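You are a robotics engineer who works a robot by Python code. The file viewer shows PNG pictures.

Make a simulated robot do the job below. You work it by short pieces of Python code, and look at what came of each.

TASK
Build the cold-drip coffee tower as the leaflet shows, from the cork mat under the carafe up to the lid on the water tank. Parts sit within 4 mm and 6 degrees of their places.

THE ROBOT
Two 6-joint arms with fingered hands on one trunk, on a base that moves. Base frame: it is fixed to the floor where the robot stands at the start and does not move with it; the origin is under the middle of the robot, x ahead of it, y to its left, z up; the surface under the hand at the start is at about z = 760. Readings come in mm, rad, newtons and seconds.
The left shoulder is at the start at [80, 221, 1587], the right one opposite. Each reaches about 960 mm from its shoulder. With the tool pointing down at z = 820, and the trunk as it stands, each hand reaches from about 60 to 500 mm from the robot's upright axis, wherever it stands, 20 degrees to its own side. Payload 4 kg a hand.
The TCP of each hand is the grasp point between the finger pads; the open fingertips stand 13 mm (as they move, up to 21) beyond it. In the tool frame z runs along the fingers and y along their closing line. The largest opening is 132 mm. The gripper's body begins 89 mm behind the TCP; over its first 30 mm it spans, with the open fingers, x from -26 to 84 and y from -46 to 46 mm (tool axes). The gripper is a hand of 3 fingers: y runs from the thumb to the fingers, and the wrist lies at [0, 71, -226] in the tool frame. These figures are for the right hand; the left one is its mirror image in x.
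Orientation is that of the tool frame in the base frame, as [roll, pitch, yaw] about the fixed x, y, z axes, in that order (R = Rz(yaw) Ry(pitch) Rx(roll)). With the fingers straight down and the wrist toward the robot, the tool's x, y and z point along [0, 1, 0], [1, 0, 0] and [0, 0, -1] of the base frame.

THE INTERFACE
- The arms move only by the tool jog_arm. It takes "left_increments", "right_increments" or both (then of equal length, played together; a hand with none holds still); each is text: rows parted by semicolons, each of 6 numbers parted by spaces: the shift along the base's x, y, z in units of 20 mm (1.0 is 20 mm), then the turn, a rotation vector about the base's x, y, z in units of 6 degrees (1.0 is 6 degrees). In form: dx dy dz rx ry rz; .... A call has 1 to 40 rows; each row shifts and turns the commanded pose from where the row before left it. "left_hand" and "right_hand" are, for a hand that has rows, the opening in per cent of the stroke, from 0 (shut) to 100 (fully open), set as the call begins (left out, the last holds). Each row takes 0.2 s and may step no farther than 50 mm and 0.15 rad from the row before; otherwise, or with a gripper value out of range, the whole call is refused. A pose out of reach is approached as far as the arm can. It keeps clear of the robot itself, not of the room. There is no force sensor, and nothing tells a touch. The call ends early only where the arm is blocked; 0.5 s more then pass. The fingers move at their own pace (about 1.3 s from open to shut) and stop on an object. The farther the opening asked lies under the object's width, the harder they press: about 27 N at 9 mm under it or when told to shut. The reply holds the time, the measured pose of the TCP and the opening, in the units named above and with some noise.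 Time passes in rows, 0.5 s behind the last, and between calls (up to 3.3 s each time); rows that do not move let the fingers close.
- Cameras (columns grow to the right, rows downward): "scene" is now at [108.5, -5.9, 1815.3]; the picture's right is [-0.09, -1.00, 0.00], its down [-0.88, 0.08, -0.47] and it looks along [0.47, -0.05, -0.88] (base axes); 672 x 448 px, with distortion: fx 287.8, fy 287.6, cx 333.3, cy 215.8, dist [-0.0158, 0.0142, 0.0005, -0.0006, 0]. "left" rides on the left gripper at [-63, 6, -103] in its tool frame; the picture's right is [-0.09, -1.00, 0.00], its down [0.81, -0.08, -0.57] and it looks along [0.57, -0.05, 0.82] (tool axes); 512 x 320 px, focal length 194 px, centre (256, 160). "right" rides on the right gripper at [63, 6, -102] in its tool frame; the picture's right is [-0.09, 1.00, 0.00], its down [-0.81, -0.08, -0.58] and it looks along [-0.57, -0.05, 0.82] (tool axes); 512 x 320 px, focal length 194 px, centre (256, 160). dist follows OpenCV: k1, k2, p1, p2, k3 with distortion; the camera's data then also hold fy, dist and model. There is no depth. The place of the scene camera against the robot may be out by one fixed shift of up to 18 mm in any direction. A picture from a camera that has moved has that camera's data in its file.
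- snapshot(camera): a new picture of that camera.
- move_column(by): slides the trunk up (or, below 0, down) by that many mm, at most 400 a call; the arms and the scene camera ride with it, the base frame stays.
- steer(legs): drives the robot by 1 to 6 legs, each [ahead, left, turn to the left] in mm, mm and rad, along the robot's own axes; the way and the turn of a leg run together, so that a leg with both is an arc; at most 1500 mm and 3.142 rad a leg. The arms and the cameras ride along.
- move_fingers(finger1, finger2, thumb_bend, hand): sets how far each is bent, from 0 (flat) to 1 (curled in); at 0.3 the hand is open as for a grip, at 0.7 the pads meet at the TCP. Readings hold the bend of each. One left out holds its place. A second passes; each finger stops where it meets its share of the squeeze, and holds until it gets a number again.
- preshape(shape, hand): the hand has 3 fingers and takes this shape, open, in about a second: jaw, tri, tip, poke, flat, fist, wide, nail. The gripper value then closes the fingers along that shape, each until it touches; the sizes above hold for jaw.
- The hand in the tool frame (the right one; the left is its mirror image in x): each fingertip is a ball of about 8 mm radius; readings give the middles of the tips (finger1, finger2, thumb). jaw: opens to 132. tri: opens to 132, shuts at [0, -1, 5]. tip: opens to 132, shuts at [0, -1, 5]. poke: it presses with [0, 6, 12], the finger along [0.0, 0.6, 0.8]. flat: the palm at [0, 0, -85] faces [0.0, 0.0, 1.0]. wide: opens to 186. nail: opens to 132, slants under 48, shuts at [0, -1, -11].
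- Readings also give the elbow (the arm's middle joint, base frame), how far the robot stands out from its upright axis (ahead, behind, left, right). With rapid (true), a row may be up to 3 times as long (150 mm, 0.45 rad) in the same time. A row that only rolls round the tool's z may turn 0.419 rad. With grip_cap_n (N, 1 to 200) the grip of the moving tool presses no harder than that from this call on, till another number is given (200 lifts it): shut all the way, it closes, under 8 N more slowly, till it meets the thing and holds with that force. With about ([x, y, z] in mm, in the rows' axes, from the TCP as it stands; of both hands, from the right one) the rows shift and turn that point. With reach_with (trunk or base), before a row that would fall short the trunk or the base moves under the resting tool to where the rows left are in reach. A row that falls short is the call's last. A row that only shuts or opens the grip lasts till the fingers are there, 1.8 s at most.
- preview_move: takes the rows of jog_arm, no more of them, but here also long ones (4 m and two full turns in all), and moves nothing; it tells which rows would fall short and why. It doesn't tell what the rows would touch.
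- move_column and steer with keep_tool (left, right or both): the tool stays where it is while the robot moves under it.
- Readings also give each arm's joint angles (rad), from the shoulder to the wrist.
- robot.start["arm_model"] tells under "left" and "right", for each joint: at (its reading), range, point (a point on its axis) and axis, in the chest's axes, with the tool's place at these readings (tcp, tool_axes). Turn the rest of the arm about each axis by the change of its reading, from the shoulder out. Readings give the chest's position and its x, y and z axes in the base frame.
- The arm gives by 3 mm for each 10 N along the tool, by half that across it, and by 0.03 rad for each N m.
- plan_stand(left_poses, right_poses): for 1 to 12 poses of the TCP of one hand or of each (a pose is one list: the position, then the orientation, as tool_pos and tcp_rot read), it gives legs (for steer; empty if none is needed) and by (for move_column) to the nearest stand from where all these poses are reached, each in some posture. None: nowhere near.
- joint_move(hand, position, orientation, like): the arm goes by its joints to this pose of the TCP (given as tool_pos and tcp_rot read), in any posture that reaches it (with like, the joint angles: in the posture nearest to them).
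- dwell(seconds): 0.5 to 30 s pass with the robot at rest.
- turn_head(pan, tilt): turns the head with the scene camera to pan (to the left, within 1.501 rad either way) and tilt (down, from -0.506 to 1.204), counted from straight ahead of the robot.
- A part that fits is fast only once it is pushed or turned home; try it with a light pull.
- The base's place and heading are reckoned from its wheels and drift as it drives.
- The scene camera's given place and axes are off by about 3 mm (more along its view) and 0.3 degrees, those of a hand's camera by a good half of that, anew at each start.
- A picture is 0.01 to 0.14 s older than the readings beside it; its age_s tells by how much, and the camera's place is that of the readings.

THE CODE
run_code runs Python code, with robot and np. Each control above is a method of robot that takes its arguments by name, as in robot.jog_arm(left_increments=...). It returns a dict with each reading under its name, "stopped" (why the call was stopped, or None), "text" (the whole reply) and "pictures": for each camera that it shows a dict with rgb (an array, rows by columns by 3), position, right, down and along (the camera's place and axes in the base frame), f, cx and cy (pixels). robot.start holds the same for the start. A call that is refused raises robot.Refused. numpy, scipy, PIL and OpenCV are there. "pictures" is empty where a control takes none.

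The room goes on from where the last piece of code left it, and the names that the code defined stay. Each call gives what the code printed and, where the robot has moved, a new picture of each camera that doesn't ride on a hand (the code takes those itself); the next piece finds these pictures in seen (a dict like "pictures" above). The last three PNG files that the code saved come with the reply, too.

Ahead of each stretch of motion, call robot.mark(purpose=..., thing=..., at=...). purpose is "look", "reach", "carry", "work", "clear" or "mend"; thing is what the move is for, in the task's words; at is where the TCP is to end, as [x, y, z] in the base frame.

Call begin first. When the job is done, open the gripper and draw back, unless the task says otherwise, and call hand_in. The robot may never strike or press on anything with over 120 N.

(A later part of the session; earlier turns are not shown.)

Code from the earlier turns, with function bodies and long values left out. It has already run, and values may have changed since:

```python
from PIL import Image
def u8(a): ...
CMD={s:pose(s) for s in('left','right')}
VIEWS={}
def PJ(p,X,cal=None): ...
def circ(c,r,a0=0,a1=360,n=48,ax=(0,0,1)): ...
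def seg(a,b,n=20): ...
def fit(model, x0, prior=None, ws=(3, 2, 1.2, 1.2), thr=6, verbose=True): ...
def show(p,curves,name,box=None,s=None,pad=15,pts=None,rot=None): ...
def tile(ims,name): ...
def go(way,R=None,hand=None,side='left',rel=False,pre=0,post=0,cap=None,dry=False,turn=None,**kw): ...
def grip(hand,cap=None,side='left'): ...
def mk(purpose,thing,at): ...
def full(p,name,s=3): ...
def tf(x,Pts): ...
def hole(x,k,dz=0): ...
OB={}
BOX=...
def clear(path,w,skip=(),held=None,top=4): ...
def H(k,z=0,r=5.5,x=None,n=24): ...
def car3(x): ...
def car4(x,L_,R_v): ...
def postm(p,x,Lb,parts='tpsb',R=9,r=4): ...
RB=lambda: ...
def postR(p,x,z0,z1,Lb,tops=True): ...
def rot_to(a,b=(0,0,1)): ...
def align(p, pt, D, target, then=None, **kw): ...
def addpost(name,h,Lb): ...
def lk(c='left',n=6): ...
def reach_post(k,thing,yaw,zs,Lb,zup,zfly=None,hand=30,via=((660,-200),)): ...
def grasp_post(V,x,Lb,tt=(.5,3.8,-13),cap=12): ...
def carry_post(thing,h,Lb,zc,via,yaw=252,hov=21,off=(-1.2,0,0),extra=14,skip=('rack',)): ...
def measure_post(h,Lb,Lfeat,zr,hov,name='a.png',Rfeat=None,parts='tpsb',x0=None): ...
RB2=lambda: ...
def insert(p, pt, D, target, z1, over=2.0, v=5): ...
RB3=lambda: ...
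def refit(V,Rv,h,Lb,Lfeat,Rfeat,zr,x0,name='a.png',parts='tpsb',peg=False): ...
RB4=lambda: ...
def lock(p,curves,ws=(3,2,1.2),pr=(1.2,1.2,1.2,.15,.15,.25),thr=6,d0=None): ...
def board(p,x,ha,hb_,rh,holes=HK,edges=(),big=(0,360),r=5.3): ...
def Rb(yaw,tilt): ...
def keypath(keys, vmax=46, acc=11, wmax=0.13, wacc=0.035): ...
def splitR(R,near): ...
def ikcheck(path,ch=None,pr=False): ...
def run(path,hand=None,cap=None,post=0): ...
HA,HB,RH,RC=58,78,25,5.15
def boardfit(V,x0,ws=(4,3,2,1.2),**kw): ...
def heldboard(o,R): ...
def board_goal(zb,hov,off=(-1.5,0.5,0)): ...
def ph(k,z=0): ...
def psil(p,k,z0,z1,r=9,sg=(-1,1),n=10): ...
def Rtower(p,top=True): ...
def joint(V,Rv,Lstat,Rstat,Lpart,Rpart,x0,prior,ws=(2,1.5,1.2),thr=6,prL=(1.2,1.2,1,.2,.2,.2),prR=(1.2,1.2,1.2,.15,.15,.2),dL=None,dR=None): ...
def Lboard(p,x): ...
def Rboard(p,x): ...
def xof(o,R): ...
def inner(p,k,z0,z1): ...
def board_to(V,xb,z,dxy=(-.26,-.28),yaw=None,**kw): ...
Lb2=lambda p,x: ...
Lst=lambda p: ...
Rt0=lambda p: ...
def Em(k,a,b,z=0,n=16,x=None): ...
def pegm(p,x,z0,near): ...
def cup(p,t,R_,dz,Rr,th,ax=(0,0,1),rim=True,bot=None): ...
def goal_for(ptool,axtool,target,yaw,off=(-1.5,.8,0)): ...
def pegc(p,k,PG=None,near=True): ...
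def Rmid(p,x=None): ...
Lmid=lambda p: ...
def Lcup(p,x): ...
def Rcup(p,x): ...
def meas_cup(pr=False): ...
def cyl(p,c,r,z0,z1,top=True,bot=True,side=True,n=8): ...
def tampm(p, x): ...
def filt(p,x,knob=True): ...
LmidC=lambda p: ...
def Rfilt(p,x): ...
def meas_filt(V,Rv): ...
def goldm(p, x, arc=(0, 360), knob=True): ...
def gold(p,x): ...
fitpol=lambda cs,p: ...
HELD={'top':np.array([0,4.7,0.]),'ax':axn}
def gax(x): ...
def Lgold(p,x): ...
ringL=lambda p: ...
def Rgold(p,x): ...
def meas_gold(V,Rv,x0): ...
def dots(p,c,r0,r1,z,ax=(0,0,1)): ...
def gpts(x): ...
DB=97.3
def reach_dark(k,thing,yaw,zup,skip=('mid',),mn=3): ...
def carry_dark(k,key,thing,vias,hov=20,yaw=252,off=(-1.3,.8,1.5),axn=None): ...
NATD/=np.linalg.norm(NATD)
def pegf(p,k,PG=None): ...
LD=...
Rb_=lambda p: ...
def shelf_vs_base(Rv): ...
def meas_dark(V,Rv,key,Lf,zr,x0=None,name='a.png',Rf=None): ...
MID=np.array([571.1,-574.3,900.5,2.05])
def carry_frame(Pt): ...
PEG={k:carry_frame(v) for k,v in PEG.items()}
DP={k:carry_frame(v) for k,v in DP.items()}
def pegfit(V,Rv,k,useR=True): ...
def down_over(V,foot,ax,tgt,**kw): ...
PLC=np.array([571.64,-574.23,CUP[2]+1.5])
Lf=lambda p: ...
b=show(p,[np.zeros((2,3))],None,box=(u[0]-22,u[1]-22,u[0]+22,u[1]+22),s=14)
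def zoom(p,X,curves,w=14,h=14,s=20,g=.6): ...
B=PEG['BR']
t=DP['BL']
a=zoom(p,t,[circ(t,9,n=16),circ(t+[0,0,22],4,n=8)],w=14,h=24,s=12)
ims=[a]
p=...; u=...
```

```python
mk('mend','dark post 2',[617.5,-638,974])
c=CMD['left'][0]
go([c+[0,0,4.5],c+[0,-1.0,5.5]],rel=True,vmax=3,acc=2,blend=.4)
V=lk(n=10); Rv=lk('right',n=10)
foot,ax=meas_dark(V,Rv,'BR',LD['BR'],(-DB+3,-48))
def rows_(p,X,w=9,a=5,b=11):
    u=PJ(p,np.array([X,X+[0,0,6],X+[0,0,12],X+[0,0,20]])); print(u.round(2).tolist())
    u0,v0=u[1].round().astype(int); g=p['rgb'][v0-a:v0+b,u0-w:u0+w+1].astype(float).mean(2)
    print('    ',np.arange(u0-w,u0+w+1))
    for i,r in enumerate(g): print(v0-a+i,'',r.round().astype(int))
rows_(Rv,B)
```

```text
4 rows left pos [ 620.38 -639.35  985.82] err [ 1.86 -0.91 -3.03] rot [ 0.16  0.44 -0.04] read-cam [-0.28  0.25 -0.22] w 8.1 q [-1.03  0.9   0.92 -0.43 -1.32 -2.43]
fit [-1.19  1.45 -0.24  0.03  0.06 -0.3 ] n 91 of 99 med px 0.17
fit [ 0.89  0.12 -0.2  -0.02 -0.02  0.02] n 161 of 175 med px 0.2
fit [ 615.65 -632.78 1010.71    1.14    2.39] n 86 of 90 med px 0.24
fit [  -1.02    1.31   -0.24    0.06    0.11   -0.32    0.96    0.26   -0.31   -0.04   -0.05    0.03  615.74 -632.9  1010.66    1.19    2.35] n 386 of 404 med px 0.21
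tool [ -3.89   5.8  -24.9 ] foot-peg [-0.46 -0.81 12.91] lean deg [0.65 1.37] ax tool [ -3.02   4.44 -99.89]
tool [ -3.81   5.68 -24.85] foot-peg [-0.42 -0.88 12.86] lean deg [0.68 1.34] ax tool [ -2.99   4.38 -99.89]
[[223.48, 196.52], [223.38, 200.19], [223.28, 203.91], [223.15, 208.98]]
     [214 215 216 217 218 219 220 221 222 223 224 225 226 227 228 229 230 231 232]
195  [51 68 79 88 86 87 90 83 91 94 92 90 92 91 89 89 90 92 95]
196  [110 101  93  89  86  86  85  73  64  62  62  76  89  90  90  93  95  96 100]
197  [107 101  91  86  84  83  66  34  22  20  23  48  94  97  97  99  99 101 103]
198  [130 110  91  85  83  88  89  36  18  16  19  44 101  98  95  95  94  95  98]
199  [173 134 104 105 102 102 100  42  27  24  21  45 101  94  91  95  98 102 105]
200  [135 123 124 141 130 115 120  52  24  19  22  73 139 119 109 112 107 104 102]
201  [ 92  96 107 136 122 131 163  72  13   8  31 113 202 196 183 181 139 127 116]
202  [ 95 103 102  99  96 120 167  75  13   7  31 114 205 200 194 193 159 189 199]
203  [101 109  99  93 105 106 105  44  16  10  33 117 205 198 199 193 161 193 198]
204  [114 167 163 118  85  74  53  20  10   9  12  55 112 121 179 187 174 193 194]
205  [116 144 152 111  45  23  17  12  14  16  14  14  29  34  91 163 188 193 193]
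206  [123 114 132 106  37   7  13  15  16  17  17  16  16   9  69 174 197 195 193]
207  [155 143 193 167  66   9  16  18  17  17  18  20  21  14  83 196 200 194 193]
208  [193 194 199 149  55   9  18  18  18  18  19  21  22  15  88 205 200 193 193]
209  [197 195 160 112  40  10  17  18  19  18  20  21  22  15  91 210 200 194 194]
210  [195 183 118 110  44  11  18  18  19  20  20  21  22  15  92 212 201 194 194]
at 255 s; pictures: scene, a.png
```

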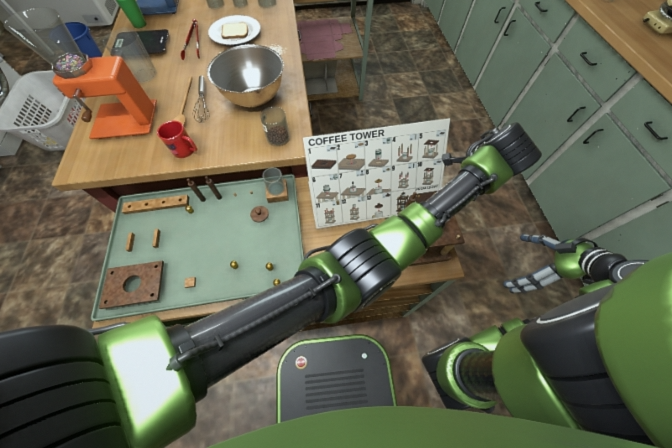

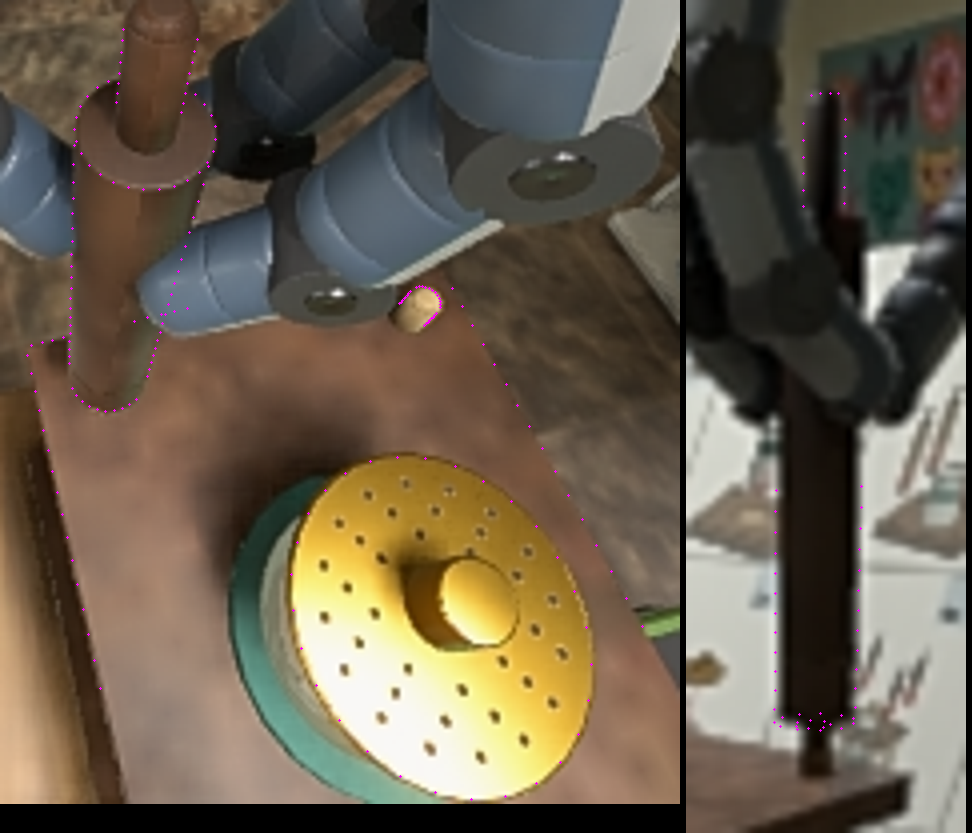

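```python
c=CMD['left'][0]
go([c+[0,0,-6.5]],rel=True,vmax=2,acc=1.5)
V=lk(n=8); Rv=lk('right',n=8)
foot,ax=meas_dark(V,Rv,'BR',LD['BR'],(-DB+8,-48))
rows_(Rv,B)
```

```text
4 rows left pos [ 618.97 -639.1   980.39] err [ 0.45 -0.67 -1.95] rot [ 0.06  0.37 -0.07] read-cam [0.43 0.   0.31] w 8.1 q [-1.03  0.89  0.91 -0.43 -1.3  -2.42]
fit [ 0.04  0.54  0.01  0.01  0.22 -0.23] n 90 of 99 med px 0.15
fit [ 0.79  0.14 -0.12 -0.01 -0.02  0.01] n 159 of 175 med px 0.2
fit [ 615.26 -633.7  1005.55    0.81    2.14] n 86 of 90 med px 0.19
fit [   0.14    0.51   -0.05   -0.      0.25   -0.26    0.82    0.08   -0.17   -0.02   -0.04    0.04  615.27 -633.8  1005.4     0.82    2.14] n 383 of 404 med px 0.2
tool [ -3.61   5.69 -24.87] foot-peg [-0.53 -1.49  7.75] lean deg [0.46 1.23] ax tool [ -2.39   4.71 -99.89]
tool [ -3.52   5.64 -24.73] foot-peg [-0.54 -1.59  7.6 ] lean deg [0.47 1.23] ax tool [ -2.39   4.7  -99.89]
[[223.45, 196.52], [223.35, 200.18], [223.26, 203.91], [223.13, 208.96]]
     [214 215 216 217 218 219 220 221 222 223 224 225 226 227 228 229 230 231 232]
195  [50 69 78 86 80 81 80 70 73 75 75 78 86 86 85 86 88 91 94]
196  [106 102  92  87  84  78  61  50  46  41  50  73  86  86  87  90  93  96  99]
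197  [104 100  90  85  83  77  46  22  15   9  10  42  91  94  93  96  98 100 102]
198  [130 110  88  82  78  80  82  32   8   7   2  37  98  95  91  92  92  94  98]
199  [174 134 105 106 104 113 118  48  11  11   4  40 103  99  94  93  96 100 105]
200  [133 123 126 143 131 133 158  69  12  11   5  41 102 105 104 116 107 104 102]
201  [ 92  96 108 128  98  61  67  27  10  13  12  17  39  51 116 186 143 129 118]
202  [ 94 104 103  79  40  12   8  11  13  14  14  12   8  30 115 200 163 189 201]
203  [100 112 114  65  19  13  15  15  15  15  15  15  12  31 113 195 166 194 199]
204  [117 169 166  91  26  14  17  17  16  15  15  16  14  33 110 186 179 193 195]
205  [120 146 148  80  22  14  18  18  16  16  16  18  16  34 101 166 190 195 195]
206  [124 115 126  67  17  15  20  18  18  18  18  19  18  28  92 170 197 197 195]
207  [153 144 182 111  34  16  20  20  19  19  20  20  19  26  99 192 199 195 195]
208  [194 197 202 116  34  16  20  19  20  20  21  21  20  25 101 201 199 194 195]
209  [197 196 164  95  31  18  18  18  24  23  24  27  26  36 114 204 199 194 195]
210  [195 181 115  68  26  16  17  17  17  17  19  20  19  37 116 205 199 195 195]
at 256 s; pictures: scene, a.png
```

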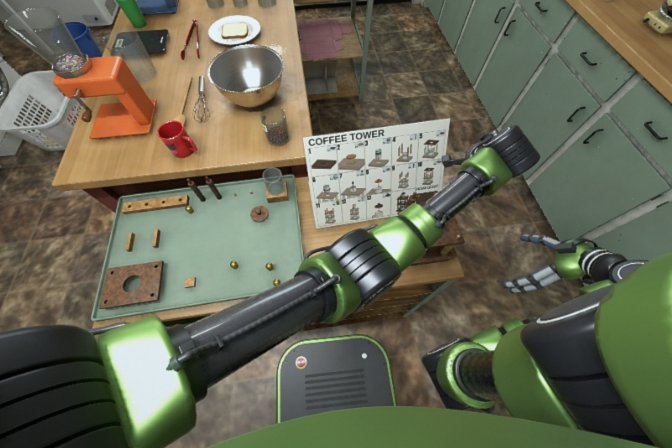

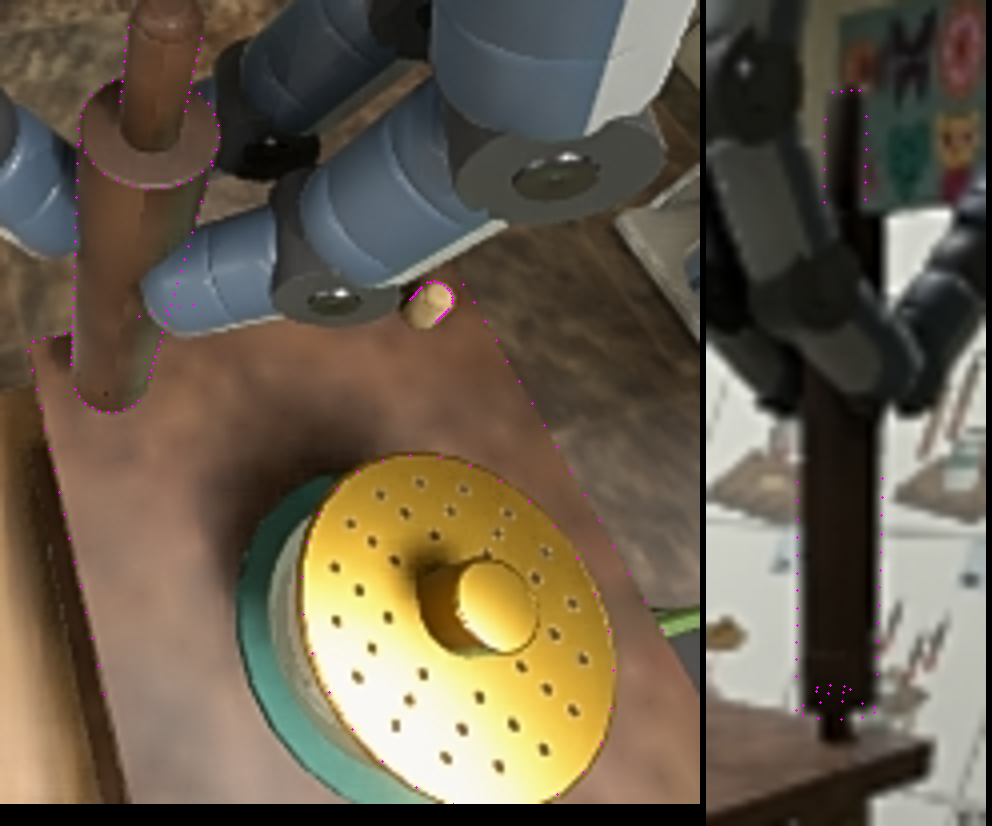

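```python
mk('carry','dark post 2',[618,-639,972])
c=CMD['left'][0]
go([c+[-.2,-.7,-9.6]],rel=True,vmax=4,acc=2)
V=lk(n=8); Rv=lk('right',n=8)
PEG['BR']=np.array([614.5,-635.4,900.5])
foot,ax=meas_dark(V,Rv,'BR',LD['BR'],(-DB+14,-48))
```

```text
4 rows left pos [ 618.9  -640.96  972.26] err [ 0.58 -1.82 -0.48] rot [ 0.09  0.35 -0.08] read-cam [0.6  1.86 0.94] w 8.2 q [-1.03  0.89  0.89 -0.43 -1.28 -2.41]
fit [-0.37  1.74 -0.02 -0.01  0.24 -0.25] n 88 of 99 med px 0.16
fit [ 0.49 -0.09 -0.07 -0.01 -0.07  0.02] n 159 of 175 med px 0.21
fit [ 614.61 -634.92  997.31    0.25    0.87] n 87 of 90 med px 0.19
fit [  -0.32    1.83   -0.     -0.04    0.25   -0.25    0.57   -0.09   -0.14   -0.01   -0.08    0.03  614.67 -634.81  997.46    0.29    0.96] n 383 of 404 med px 0.2
tool [ -2.99   5.6  -24.69] foot-peg [-0.13 -0.37 -0.49] lean deg [0.14 0.5 ] ax tool [ -0.99   4.79 -99.88]
tool [ -3.11   5.58 -24.84] foot-peg [-0.11 -0.35 -0.34] lean deg [0.16 0.55] ax tool [ -1.09   4.78 -99.88]
at 257 s; pictures: scene, a.png
```

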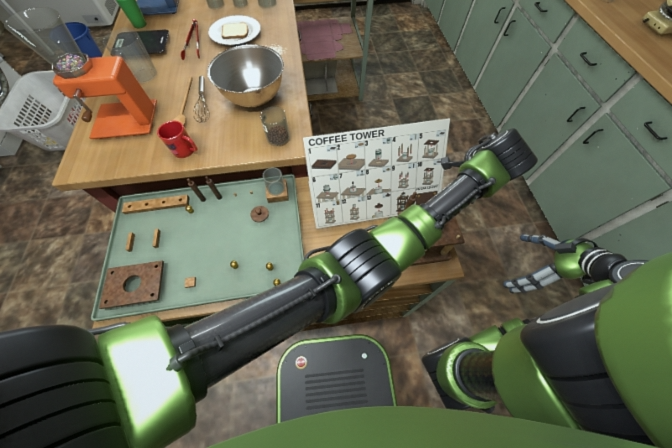

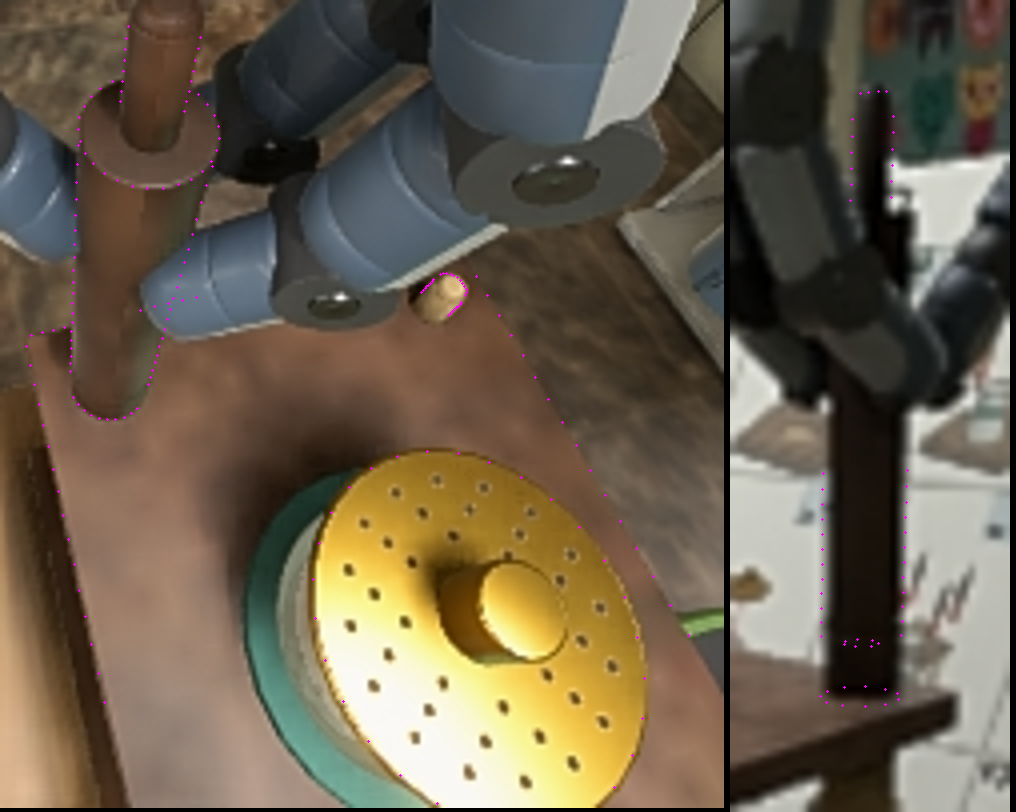

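```python
mk('clear','dark post 2',[618,-639,972]); grip(30)
addpost('dBR',PEG['BR'],DB); DP['BR']=foot+ax*DB
V,x=reach_dark('D2','dark post 3',315,1048,skip=('mid',))
```

```text
left pos [ 618.55 -640.06  969.75] err [ 0.23 -0.92 -2.99] rot [0.1  0.37 0.01] read-cam [ 1.05 -0.14  0.75] w 39.4 q [-1.03  0.89  0.89 -0.43 -1.28 -2.41]
[[-12.6, 28.4, 5.0], [12.3, 26.6, 4.9], [0.5, -27.6, 4.0]]
rows 26 max err 0.0 at 23 min j4 0.91 min j6 -1.84 j7 -2.62..-2.42 max dq 0.15
clear [('dBR', 8.3, 1), ('D2', 15.5, 26), ('D1', 26.9, 26), ('dBL', 27.7, 8)]
26 rows left pos [813.4   69.41 883.11] err [ 0.71  0.12 -2.19] rot [-0.4   0.45 -0.32] read-cam [-0.1   0.79 -0.01] w 39.5 q [ 0.14  0.48  1.35 -0.41 -1.27 -2.49]
fit [812.29  66.31 864.3 ] n 86 of 90 med px 0.19
in tool [ 1.44  2.76 18.84]
at 265 s; pictures: scene, a.png
```

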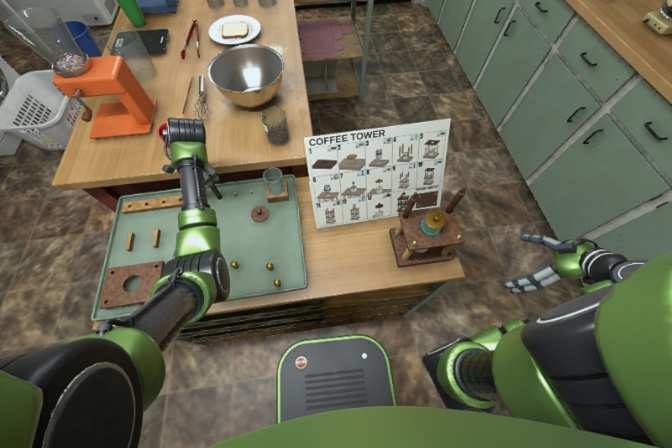

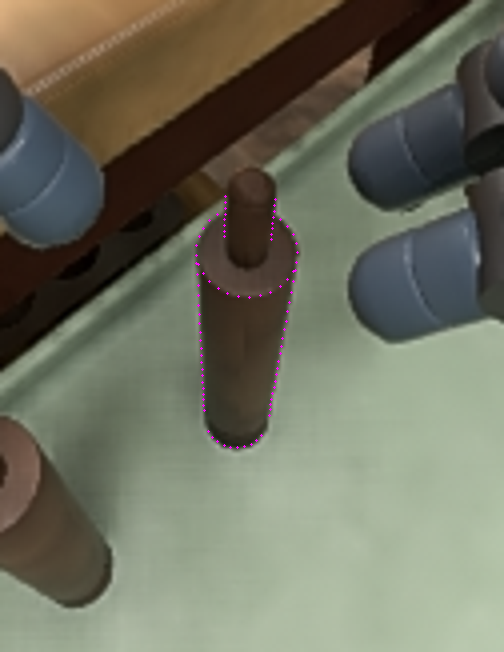

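```python
grasp_post(V,x,DB,tt=(0,3.2,-13))
Rv=lk('right',n=10); lock(Rv,Rmid(Rv)+Rt0(Rv),ws=(2,1.5,1.2),pr=(.6,.6,.4,.04,.04,.06))
rows_(Rv,PEG['FR'],a=7,b=10); rows_(Rv,PEG['FL'],a=5,b=8)
print({k:v for k,v in OB.items() if k[0]=='d'}); print(BOX.keys(), OB.keys())
```

```text
d [  1.07  -0.94 -31.84]
5 rows left pos [815.06  67.22 851.32] err [ 1.3  -1.12 -2.14] rot [-0.48  0.39 -0.39] read-cam [-1.36  0.88  0.08] w 39.5 q [ 0.14  0.47  1.27 -0.42 -1.19 -2.45]
left pos [815.12  67.23 851.14] err [ 1.36 -1.11 -2.32] rot [-0.47  0.35 -0.39] read-cam [-1.32  0.87  0.06] w 9.3 q [ 0.14  0.47  1.27 -0.42 -1.19 -2.45]
[[-12.1, 9.3, 4.8], [11.4, 12.3, 5.8], [-0.8, -12.7, 3.4]]
fit [816.69  64.74 864.47   2.82  -1.01] n 81 of 90 med px 0.14
in tool {'top': array([  2.89,   0.77, -13.32]), 'ax': array([ 0.03, -0.  , -1.  ])} lean [ 1.61 -0.58]
fit [ 0.27 -0.06 -0.28 -0.1  -0.05  0.03] n 158 of 175 med px 0.22
[[262.98, 183.87], [263.25, 188.1], [263.52, 192.42], [263.9, 198.31]]
     [254 255 256 257 258 259 260 261 262 263 264 265 266 267 268 269 270 271 272]
181  [ 37  50  71  87  93  93  94  95  97 102 100  98 101 103  96  98 105  70  45]
182  [ 92  98  99 100 100  98  94  93  95 100 102  99 100  98  96  97 101 102 104]
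183  [108 107 103 100  99  95  79  73  65  68  89  93  99  99 101 104 108 111 111]
184  [104 100  97  94  86  50  35  28  21  24  44  74 103 104 104 107 109 109 108]
185  [ 95  96  96  95  91  73  43  25  20  21  35  71 106 106 107 108 109 106 104]
186  [102 103 103 101 101 102  69  37  32  35  45  76 100 101 100 101 100  98  97]
187  [ 99 101 100  97  96 100  73  43  36  38  49  79 101 102 101  99  99  97  96]
188  [108 110 109 107 106 108  82  46  41  41  51  79 101 102  99  97  97  97  98]
189  [106 108 107 106 106 106  83  46  41  41  54  81 103 100  96  94  92  93  94]
190  [104 102  99  96  97  99  81  46  39  39  51  82 102  97  99 102 104 105 104]
191  [ 93  91  91  93  94  93  74  45  37  41  60  87 103  97  98 101 105 106 106]
192  [ 80  77  75  79  79  78  70  61  74 103 125 119 106  99 100 100 103 104 103]
193  [ 72  72  71  77  79  78  77  72 124 178 169 118  61  49  51  51  51  41  41]
194  [69 70 54 45 40 30 28 24 51 77 71 43  9  4  5  3  3  0  0]
195  [38 26 15  8  3  0  0  0  0  1  8 11 15 21 26 29 32 37 42]
196  [  6   2   2   1   2  13  16  19  27  35  50  55  58  68  76  82  88  97 107]
197  [ 7 10 13 14 27 49 57 59 60 62 60 65 65 62 64 69 73 76 84]
[[306.18, 197.86], [306.7, 201.16], [307.22, 204.52], [307.94, 209.06]]
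     [298 299 300 301 302 303 304 305 306 307 308 309 310 311 312 313 314 315 316]
196  [104 103 107 111 114 115 117 118 111 105 102 100  99  97  99  99  87  63  39]
197  [116 115 114 114 117 119 117 112  97  89  90  95  98  99 103 106 105 104  94]
198  [111 107 104 101 101 101  81  49  35  40  58  88 104 108 111 111 112 121 131]
199  [103 101 102 101 100 102 103  47  23  40  62  98 110 123 133 140 147 149 151]
200  [ 94  96 102 107 104 104 114  65  36  47  73 112 139 145 143 145 146 146 149]
201  [101 105 114 100  86  88 143  96  45  48  73 106 135 141 140 142 143 146 151]
202  [135 144 153  70  27  40  96 106  54  47  73 103 127 139 142 145 147 149 152]
203  [143 153 156  65   6  23  69 111  62  59  88 112 124 136 145 150 152 140 140]
204  [ 94 107 124  67  20  22  64 136  90  85 114 125  88  85  77  63  61  57  74]
205  [ 80  82  90  61  22  17  59 138 125  92  90  63  34  31  26  18  12  19  58]
206  [100  96  93  69  26  16  46 114 124  56  28  17  26  38  43  50  53  61  86]
207  [ 46  48  68  84  36  15  43 104 122  53   7  17  41  87 108 125 136 142 145]
208  [ 28  28  35  44  21  17  36  93 149  87  25  17  50 119 145 155 160 155 149]
{'dBL': [(np.float64(610.9699145259508), np.float64(-509.9763184060274), 9, np.float64(900.5), np.float64(997.8)), (np.float64(610.9699145259508), np.float64(-509.9763184060274), 4, np.float64(997.8), np.float64(1019.8))], 'dBR': [(np.float64(614.5), np.float64(-635.4), 9, np.float64(900.5), np.float64(997.8)), (np.float64(614.5), np.float64(-635.4), 4, np.float64(997.8), np.float64(1019.8))]}
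dict_keys(['b2', 'base', 'table', 'rack', 'mid']) dict_keys(['D1', 'D2', 'tank', 'lid', 'cap1', 'cap2', 'cap3', 'cap4', 'carafe', 'pBL', 'pBR', 'pFR', 'pFL', 'cupT', 'goldT', 'dBL', 'dBR'])
at 268 s; pictures: scene, a.png
```

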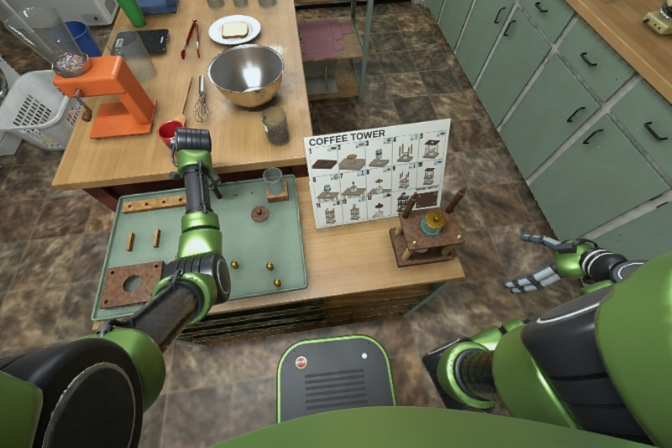

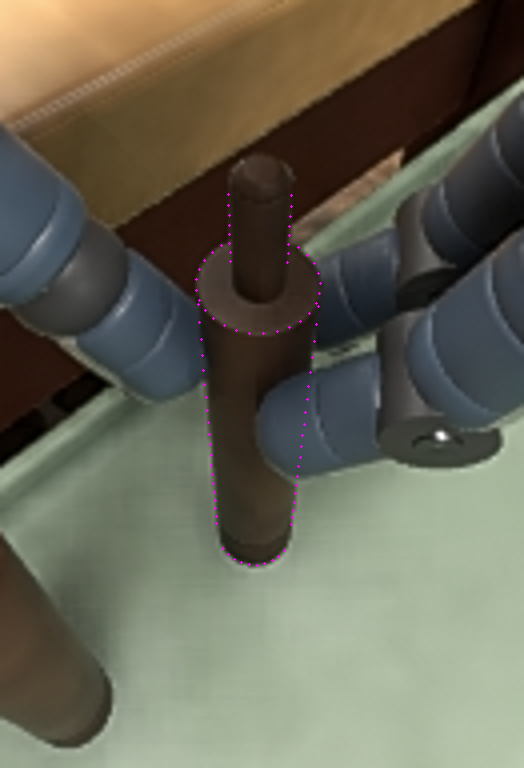

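```python
def carry_dark2(k,key,thing,vias,hov=20,yaw=252,off=(-1.3,.8,1.5),dry=False):
    OB.pop(k,None); axn=NATD; top=np.array([0,3.5,HELD['top'][2]])
    g,y1,t1=goal_for(top-axn*DB,axn,PEG[key]+[0,0,hov],yaw,off); c,Rc=CMD['left']; y0,t0=splitR(Rc,312)
    keys=[(c,y0,t0),([c[0]-2,c[1],c[2]+30],y0,t0)]; n=len(vias)
    for i,v in enumerate(vias): keys.append((v,y0+(y1-y0)*(i+1)/(n+.7),t1))
    keys+=[([g[0]+(vias[-1][0]-g[0])*.1,g[1]+(vias[-1][1]-g[1])*.1,g[2]+8],y1+.5,t1),(g,y1,t1)]
    path=keypath(keys,vmax=44,acc=9)
    held=np.array([[*(top-axn*s_),9] for s_ in np.linspace(9,DB-9,10)])
    ikcheck(path); m=clear(path,9,held=held); print(g)
    if dry: return
    assert m>5; HELD['top']=top; HELD['ax']=axn
    mk('carry',thing,g-[0,0,hov]); run(path)
carry_dark2('D2','FR','dark post 3',[(680,-110,985),(540,-430,1030)],hov=48,dry=True)
```

```text
rows 26 max err 0.0 at 12 min j4 1.25 min j6 -1.89 j7 -2.72..-2.42 max dq 0.12
clear [('goldT', 20.1, 22), ('D1', 22.6, 0), ('cupT', 23.2, 22), ('table', 28.4, 0)]
[ 532.34 -637.43 1033.85]
at 268 s; pictures: none, as the robot has not moved
```

```python
carry_dark2('D2','FR','dark post 3',[(680,-110,985),(540,-430,1030)],hov=48)
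V=lk(n=10); Rv=lk('right',n=10)
full(V,'b.png') if False else Image.fromarray(u8(V['rgb'])[::-1,::-1]).resize((1536,960),Image.BICUBIC).save('b.png')
```

```text
rows 26 max err 0.0 at 12 min j4 1.25 min j6 -1.89 j7 -2.72..-2.42 max dq 0.12
clear [('goldT', 20.1, 22), ('D1', 22.6, 0), ('cupT', 23.2, 22), ('table', 28.4, 0)]
[ 532.34 -637.43 1033.85]
26 rows left pos [ 532.69 -637.81 1031.22] err [ 0.36 -0.38 -2.63] rot [ 0.02  0.56 -0.1 ] read-cam [ 1.61  0.91 -0.42] w 9.4 q [-1.14  0.8   1.25 -0.46 -1.57 -2.42]
at 275 s; pictures: scene, b.png
```

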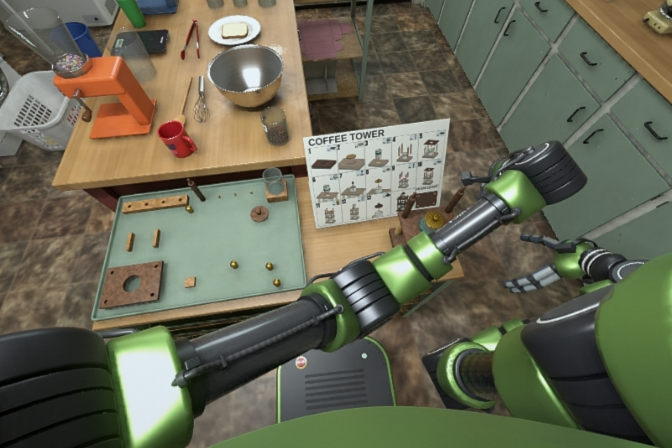

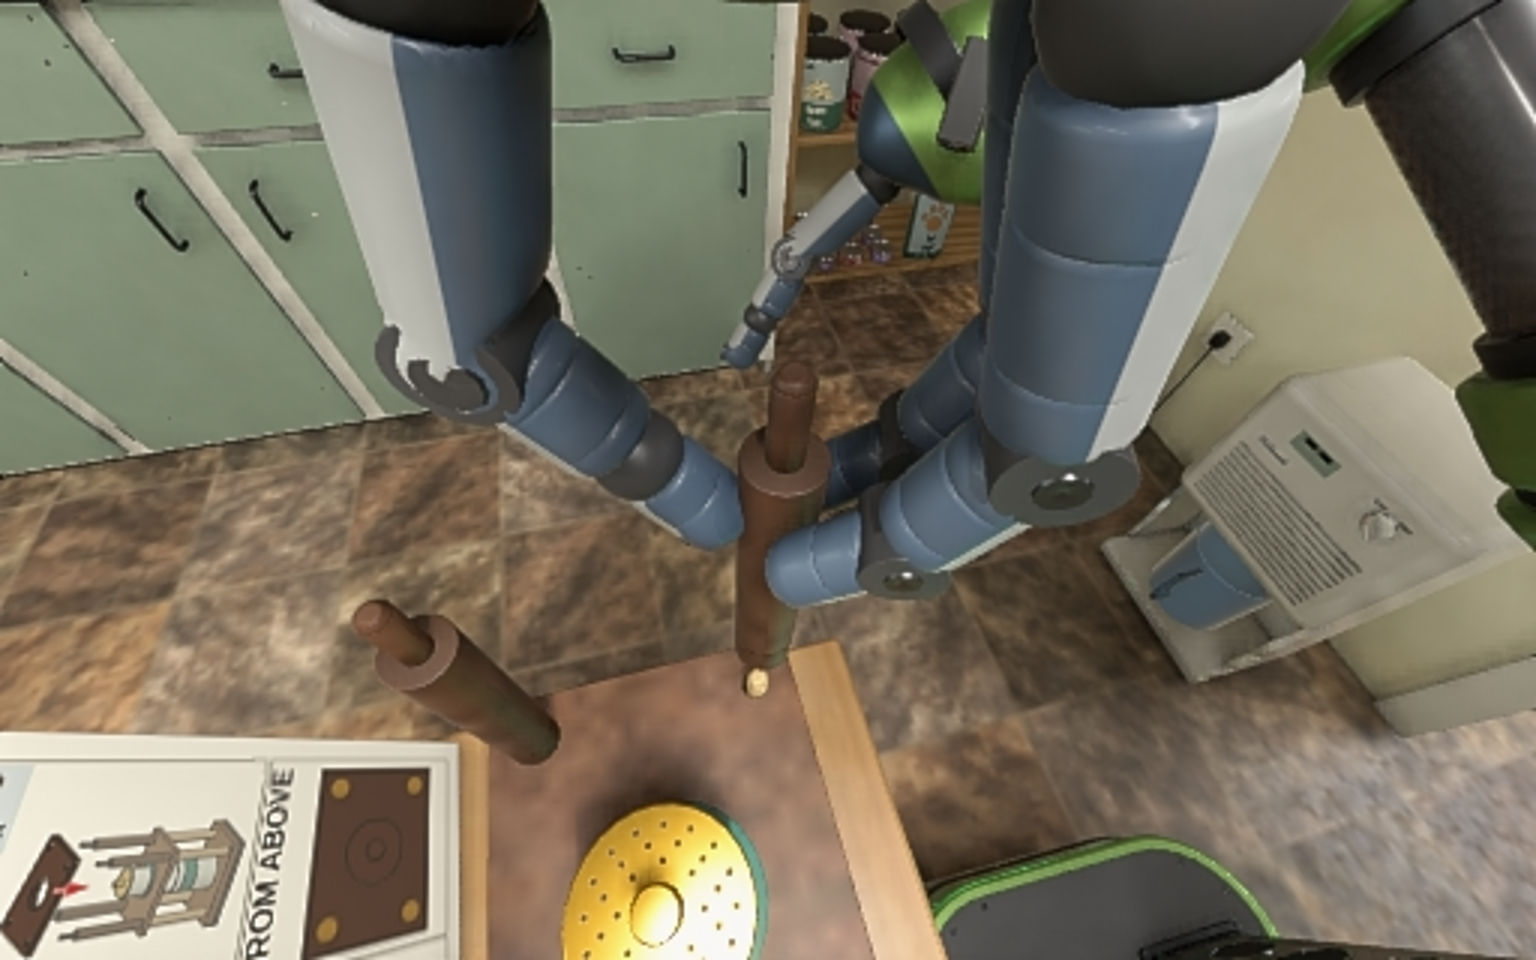

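```python
def Rmid(p,x=None):
    x=MID if x is None else x
    e=lambda k,a,b,z=0,n=10:Em(k,a,b,z,n,x)
    return [e('R',-.4,.4,-10),e('R',-.5,.6),e('F',-.6,.7),e('B',-.5,-.05),e('L',-.5,-.15,n=6),tf(x,seg([HA,-HB,-2],[HA,-HB,-8],4)),tf(x,seg([-HA,HB,-2],[-HA,HB,-8],4))]
def dpost(p,k,parts='tpsb'):
    t=DP[k]; return [m[1] for m in postm(p,[*t,(t[0]-PEG[k][0])/DB*100,(t[1]-PEG[k][1])/DB*100],DB,parts)]
LD['FR']=lambda p:[Em('F',-.9,0),Em('R',-.55,.55),Em('B',-.5,0,n=10),circ(PLC,25.4,170,350,24)]
foot,ax=meas_dark(V,Rv,'FR',LD['FR'],(-DB+3,-35))
pg=pegfit(V,Rv,'FR'); pgL=pegfit(V,Rv,'FR',useR=False)
tile([zoom(V,pg+[0,0,6],pegc(V,'FR',{'FR':pgL}),g=1,s=16),zoom(Rv,pg+[0,0,6],[circ(pg,4,n=12),circ(pg+[0,0,11],4,n=12)],s=16)],'b.png')
rows_(Rv,PEG['FR'],a=5,b=6)
x=fit(lambda x:postm(V,x,DB),[*DP['BR'],0,0],prior=[2,2,1,2,2]); print('BR',x, x[:2]-x[3:]*DB/100)
```

```text
fit [-2.01  1.19  0.03 -0.17 -0.42 -0.04] n 65 of 66 med px 0.12
fit [ 1.98  0.09 -0.39  0.   -0.    0.02] n 145 of 159 med px 0.2
fit [ 528.75 -639.25 1045.51   -1.41   -1.75] n 81 of 90 med px 0.12
fit [  -1.83    1.11   -0.09   -0.17   -0.38    0.06    1.78    0.23   -0.52   -0.01   -0.05    0.01  528.94 -639.51 1045.24   -1.37   -1.8 ] n 321 of 355 med px 0.19
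tool [  3.12   2.62 -14.2 ] foot-peg [-0.71 -0.3  47.71] lean deg [-0.81 -1.  ] ax tool [  2.94   5.01 -99.86]
tool [  3.3    2.35 -13.94] foot-peg [-0.57 -0.5  47.44] lean deg [-0.79 -1.03] ax tool [  2.98   4.96 -99.86]
fit [ 530.93 -637.02   11.95] n 42 of 46 med px 0.12
FR vs PEG [0.09 0.23] vs hole [-0.41  0.75]
fit [ 530.93 -636.86   11.96] n 36 of 36 med px 0.1
FR vs PEG [0.09 0.39] vs hole [-0.41  0.91]
[[263.2, 184.1], [263.47, 188.32], [263.74, 192.63], [264.11, 198.5]]
     [254 255 256 257 258 259 260 261 262 263 264 265 266 267 268 269 270 271 272]
183  [ 95  93  93  90  87  85  85  79  80  82  84  90  93  92  93  97 101 105 107]
184  [100  92  89  87  85  57  39  30  30  32  35  54  91  97  99 101 105 105 105]
185  [ 91  87  86  87  86  58  45  23  17  19  24  49  93 102 101 102 106 105 102]
186  [93 93 93 94 93 93 82 38 29 33 35 52 90 97 98 97 98 97 94]
187  [ 92  94  96  93  91  94  83  42  35  38  40  61 113 100  97  97  96  95  95]
188  [ 98 101 103 101 100 102  94  47  36  37  39  64 120 101  97  97  95  95  96]
189  [103 103 103 103 103 105  96  48  34  34  39  65 118 100  94  92  91  90  92]
190  [101  99  97  95  95  96  90  46  34  32  37  65 122  99  93  96  97  99 100]
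191  [ 90  87  87  86  90  90  83  45  31  25  27  61 125 101  97 102 105 106 106]
192  [ 79  75  73  73  76  79  81  53  64  92 101 101 126 102  97 100 102 102 100]
193  [ 66  67  67  67  70  77  78  80 136 197 208 159  87  62  52  50  51  50  50]
fit [ 615.33 -636.35  995.73   -0.08   -0.22] n 84 of 90 med px 0.11
BR [ 615.33 -636.35  995.73   -0.08   -0.22] [ 615.41 -636.14]
at 275 s; pictures: a.png, b.png
```

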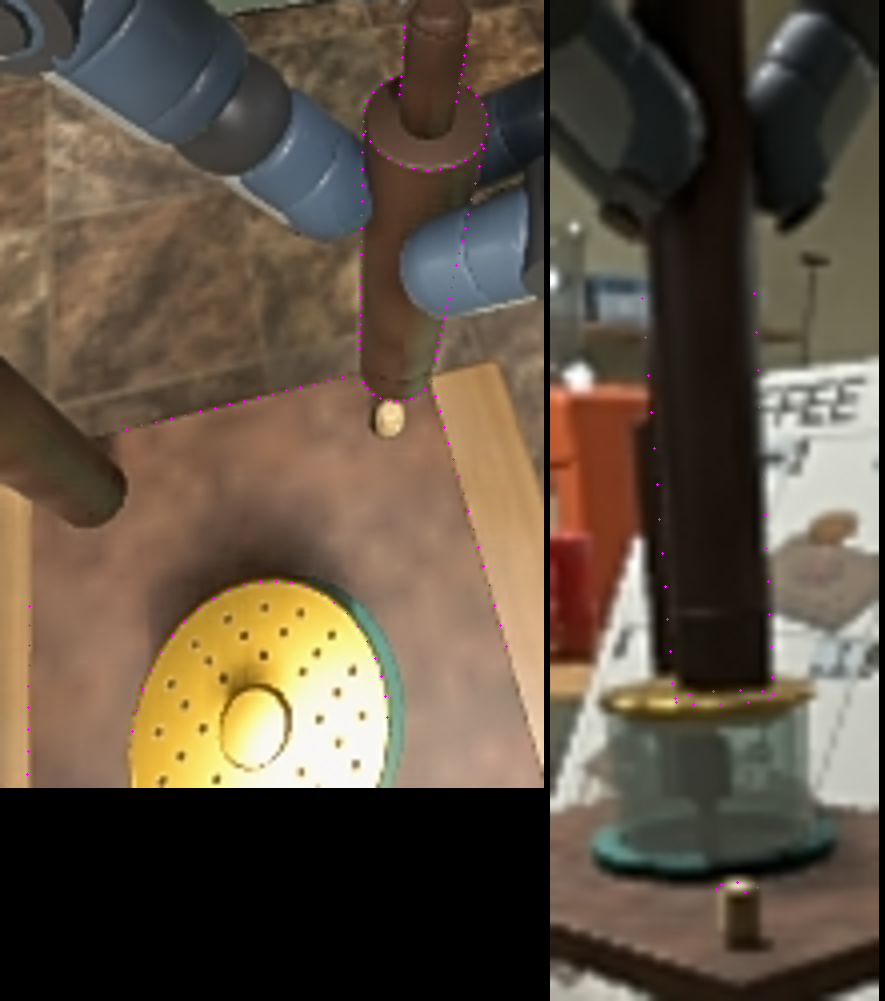

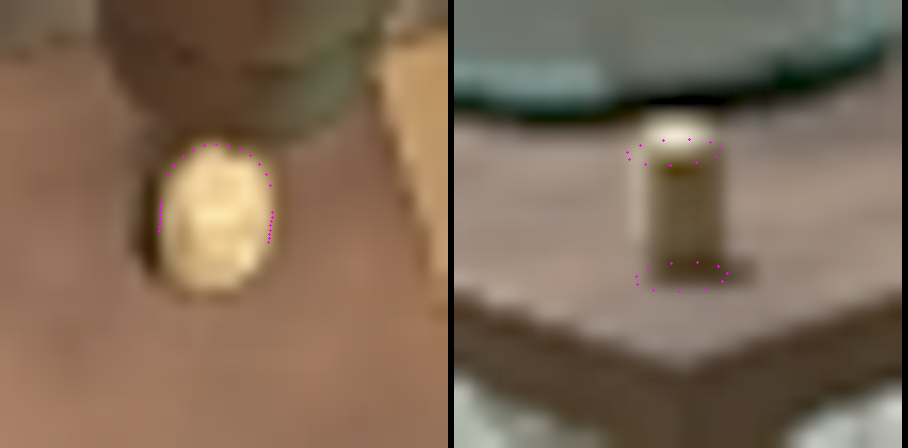

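```python
PEG['FR']=np.array([530.9,-637.0,900.5])
down_over(V,foot,ax,PEG['FR']+[0,0,14.0])
V=lk(n=10); Rv=lk('right',n=10)
foot,ax=meas_dark(V,Rv,'FR',LD['FR'],(-DB+2,-DB+25))
rows_(Rv,PEG['FR'],a=4,b=18,w=10)
Image.fromarray(zoom(Rv,PEG['FR']+[0,0,14],[circ(PEG['FR'],4,n=12),circ(foot,9,n=20)],s=20,w=16,h=18)).save('b.png')
```

```text
shift [  1.77   2.25 -33.5 ] turn [-1.03  0.79  0.  ]
6 rows left pos [ 535.77 -634.84  997.55] err [ 1.67  0.33 -2.8 ] rot [ 0.02  0.45 -0.11] read-cam [0.33 1.44 0.75] w 8.8 q [-1.13  0.75  1.24 -0.44 -1.5  -2.4 ]
fit [-2.64  1.7   1.14 -0.03 -0.39 -0.02] n 64 of 66 med px 0.13
fit [ 1.93  0.01 -0.33 -0.   -0.01  0.02] n 146 of 159 med px 0.18
fit [ 532.5  -635.93 1012.44    2.95   -1.48] n 82 of 90 med px 0.11
fit [  -2.39    1.71    1.34   -0.04   -0.31    0.15    1.76    0.12   -0.58   -0.01   -0.08    0.01  532.82 -636.06 1012.63    3.09   -1.49] n 337 of 355 med px 0.2
tool [  3.4    1.36 -13.46] foot-peg [-1.26  2.51 14.64] lean deg [ 1.69 -0.85] ax tool [  3.25   1.71 -99.99]
tool [  3.43   1.03 -13.67] foot-peg [-1.09  2.39 14.83] lean deg [ 1.77 -0.85] ax tool [  3.22   1.58 -99.99]
[[263.32, 184.17], [263.59, 188.39], [263.86, 192.69], [264.23, 198.56]]
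     [254 255 256 257 258 259 260 261 262 263 264 265 266 267 268 269 270 271 272 273 274]
184  [ 72  60  57  56  54  32  26  21  20  23  24  38  74  80  83  87  91  93  94  99 102]
185  [69 59 58 58 60 38 38 21 15 16 14 31 77 85 87 90 94 94 93 95 94]
186  [76 73 73 71 73 76 75 36 27 29 27 33 72 87 87 88 88 88 87 89 89]
187  [88 91 92 88 87 89 77 39 33 33 32 33 67 90 91 88 88 89 89 90 89]
188  [94 99 99 96 96 98 89 44 32 32 30 32 65 90 91 89 88 89 91 93 93]
189  [ 99 100 100  99  99 101  91  43  30  30  29  33  67  95  91  88  85  86  89  90  91]
190  [99 97 95 92 92 92 85 42 29 28 26 25 57 96 93 91 93 95 97 95 94]
191  [ 89  86  85  86  88  88  79  41  27  22  19  21  58  99  98  98 101 102 103 100  98]
192  [ 79  73  70  69  74  76  80  48  31  23  18  29  74 101  99  98  99 100  98  96  96]
193  [67 69 69 68 72 75 75 58 40 22 14 25 66 67 52 50 50 50 49 51 65]
194  [65 67 70 63 46 45 37 21 11  6  6  8 23 20 10  7  7  7  8  7 17]
195  [48 34 25 20 10 17 17  9 12 15 17 16 15 14 14 13 11 17 29 25 16]
196  [13  4  1  1  7 30 21 14 14 18 18 17 17 17 16 15 13 24 57 74 59]
197  [ 7 10  9  5 15 29 20 17 17 18 17 17 17 16 16 16 14 18 52 87 78]
198  [32 40 40 35 43 43 23 19 18 19 18 18 16 16 16 17 17 18 44 72 70]
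199  [59 56 62 72 72 56 26 19 19 19 17 17 16 16 16 17 17 19 42 70 69]
200  [63 72 68 69 70 55 27 19 19 18 17 17 16 16 16 17 17 17 36 70 67]
201  [70 72 65 62 62 52 27 20 19 18 17 17 16 16 16 16 16 16 34 69 66]
202  [77 72 65 62 61 53 27 20 19 18 17 17 17 16 16 16 15 15 34 70 68]
203  [91 83 75 71 67 59 29 19 20 18 18 17 17 17 16 16 15 14 39 88 88]
204  [87 80 74 74 78 65 30 19 19 18 18 18 18 17 17 17 16 14 38 86 84]
205  [87 80 74 74 77 64 29 18 18 18 19 19 19 19 20 20 23 20 39 81 80]
at 276 s; pictures: scene, a.png, b.png
```

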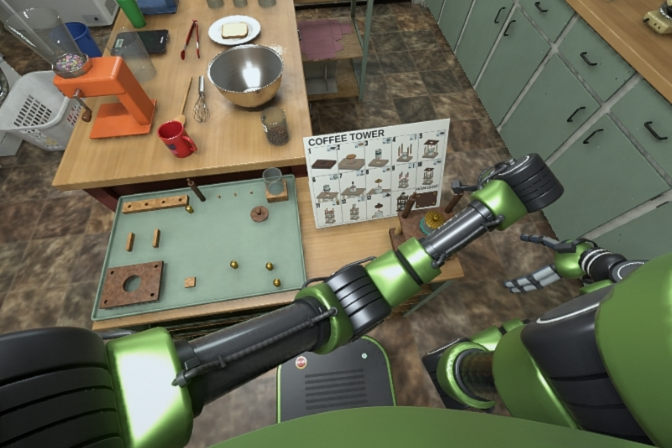

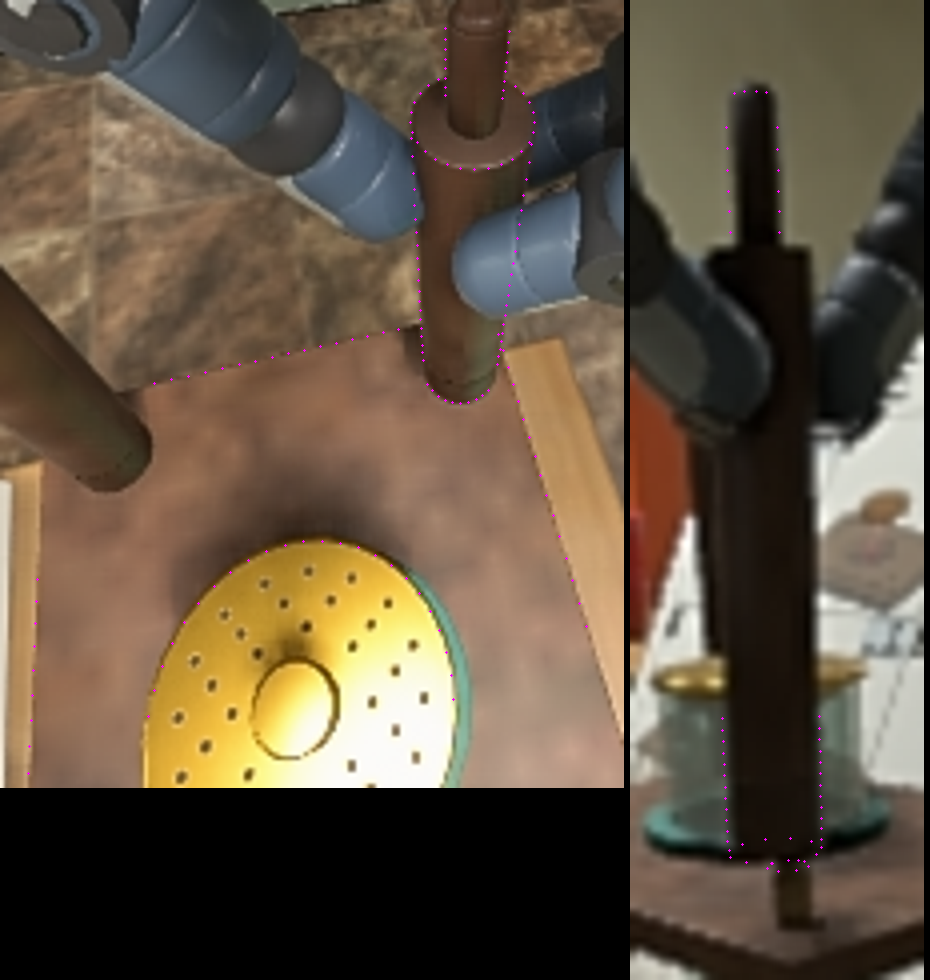

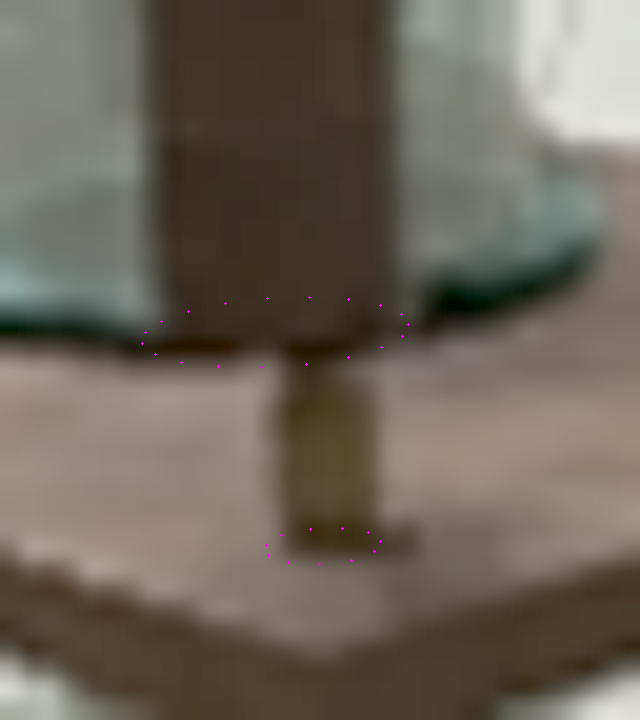

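```python
PEG['FR']=np.array([531.0,-637.4,900.5])
align(V,foot,rot_to(ax),PEG['FR']+[0,0,14.2],vmax=2,acc=2)
V=lk(n=10); Rv=lk('right',n=10)
foot,ax=meas_dark(V,Rv,'FR',LD['FR'],(-DB+2,-DB+25))
rows_(Rv,PEG['FR'],a=0,b=18,w=10)
```

```text
shift [-1.39 -1.54 -0.57] turn [-0.85 -1.77  0.  ]
2 rows left pos [ 533.79 -636.3   998.68] err [ 1.08  0.42 -1.1 ] rot [-0.13  0.39 -0.22] read-cam [ 1.01 -0.5  -0.78] w 8.8 q [-1.14  0.73  1.27 -0.46 -1.49 -2.38]
fit [-2.67  0.94 -0.57 -0.04 -0.31  0.  ] n 62 of 66 med px 0.18
fit [ 2.06  0.21 -0.3   0.   -0.01  0.03] n 145 of 159 med px 0.2
fit [ 529.99 -637.67 1012.27    0.02    0.3 ] n 82 of 90 med px 0.18
fit [  -1.93    0.85   -0.32   -0.07   -0.04    0.54    1.9     0.34   -0.46   -0.01   -0.05    0.02  530.95 -637.97 1012.67    0.45    0.42] n 337 of 355 med px 0.2
tool [  3.12   2.09 -13.7 ] foot-peg [-1.03 -0.56 14.47] lean deg [0.01 0.17] ax tool [  3.33   1.89 -99.93]
tool [  3.13   1.08 -14.13] foot-peg [-0.49 -0.98 14.87] lean deg [0.26 0.24] ax tool [  3.09   1.51 -99.94]
[[263.01, 184.12], [263.27, 188.34], [263.54, 192.65], [263.91, 198.52]]
     [253 254 255 256 257 258 259 260 261 262 263 264 265 266 267 268 269 270 271 272 273]
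188  [86 89 94 95 93 93 98 82 38 28 29 28 39 81 98 95 92 91 93 94 95]
189  [ 93  95  97  98  98  98 100  84  37  25  26  26  36  75  98  94  89  87  88  91  92]
190  [95 94 94 93 91 92 93 86 37 21 21 22 32 71 97 94 94 95 97 98 96]
191  [ 88  84  80  79  79  85  86  80  34  11  10  11  23  66  98  99  99 101 104 104 102]
192  [ 74  74  69  66  66  71  73  79  38  15  14  12  37  87 101  99  98 100 100  99  97]
193  [67 69 70 68 67 70 72 71 35 23 15  8 27 67 66 51 49 49 49 50 50]
194  [69 68 68 66 51 43 38 27 16 17 17 16 16 25 22 14 16 16  4  3  3]
195  [71 50 34 24 26 19 14 11 15 17 17 17 16 15 14 13 17 36 40 38 32]
196  [ 29  14   4   5  25  19  15  16  17  18  17  17  17  17  17  15  27  72 103 102  90]
197  [ 4  8 10 14 28 21 18 18 18 18 17 17 17 18 18 17 17 51 99 91 92]
198  [28 36 41 40 33 21 18 17 17 17 17 17 17 18 18 19 16 34 73 68 68]
199  [73 60 57 62 53 26 18 18 16 17 17 16 16 17 18 18 16 32 71 68 66]
200  [81 68 75 70 54 26 18 18 16 16 16 16 16 16 17 17 15 32 72 69 66]
201  [91 69 72 67 55 27 17 17 16 16 16 16 16 16 16 17 15 29 64 66 65]
202  [93 76 72 67 57 27 17 17 17 16 16 15 15 15 16 16 14 28 64 67 66]
203  [91 90 83 77 67 30 16 17 17 16 16 16 15 15 16 16 14 31 75 81 83]
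204  [89 88 81 78 73 33 15 15 16 14 15 12 13 12 11 15 15 29 72 83 81]
205  [99 86 80 77 73 33 22 20 20 16 17 15 16 16 17 18 16 29 69 80 78]
at 277 s; pictures: scene, a.png
```

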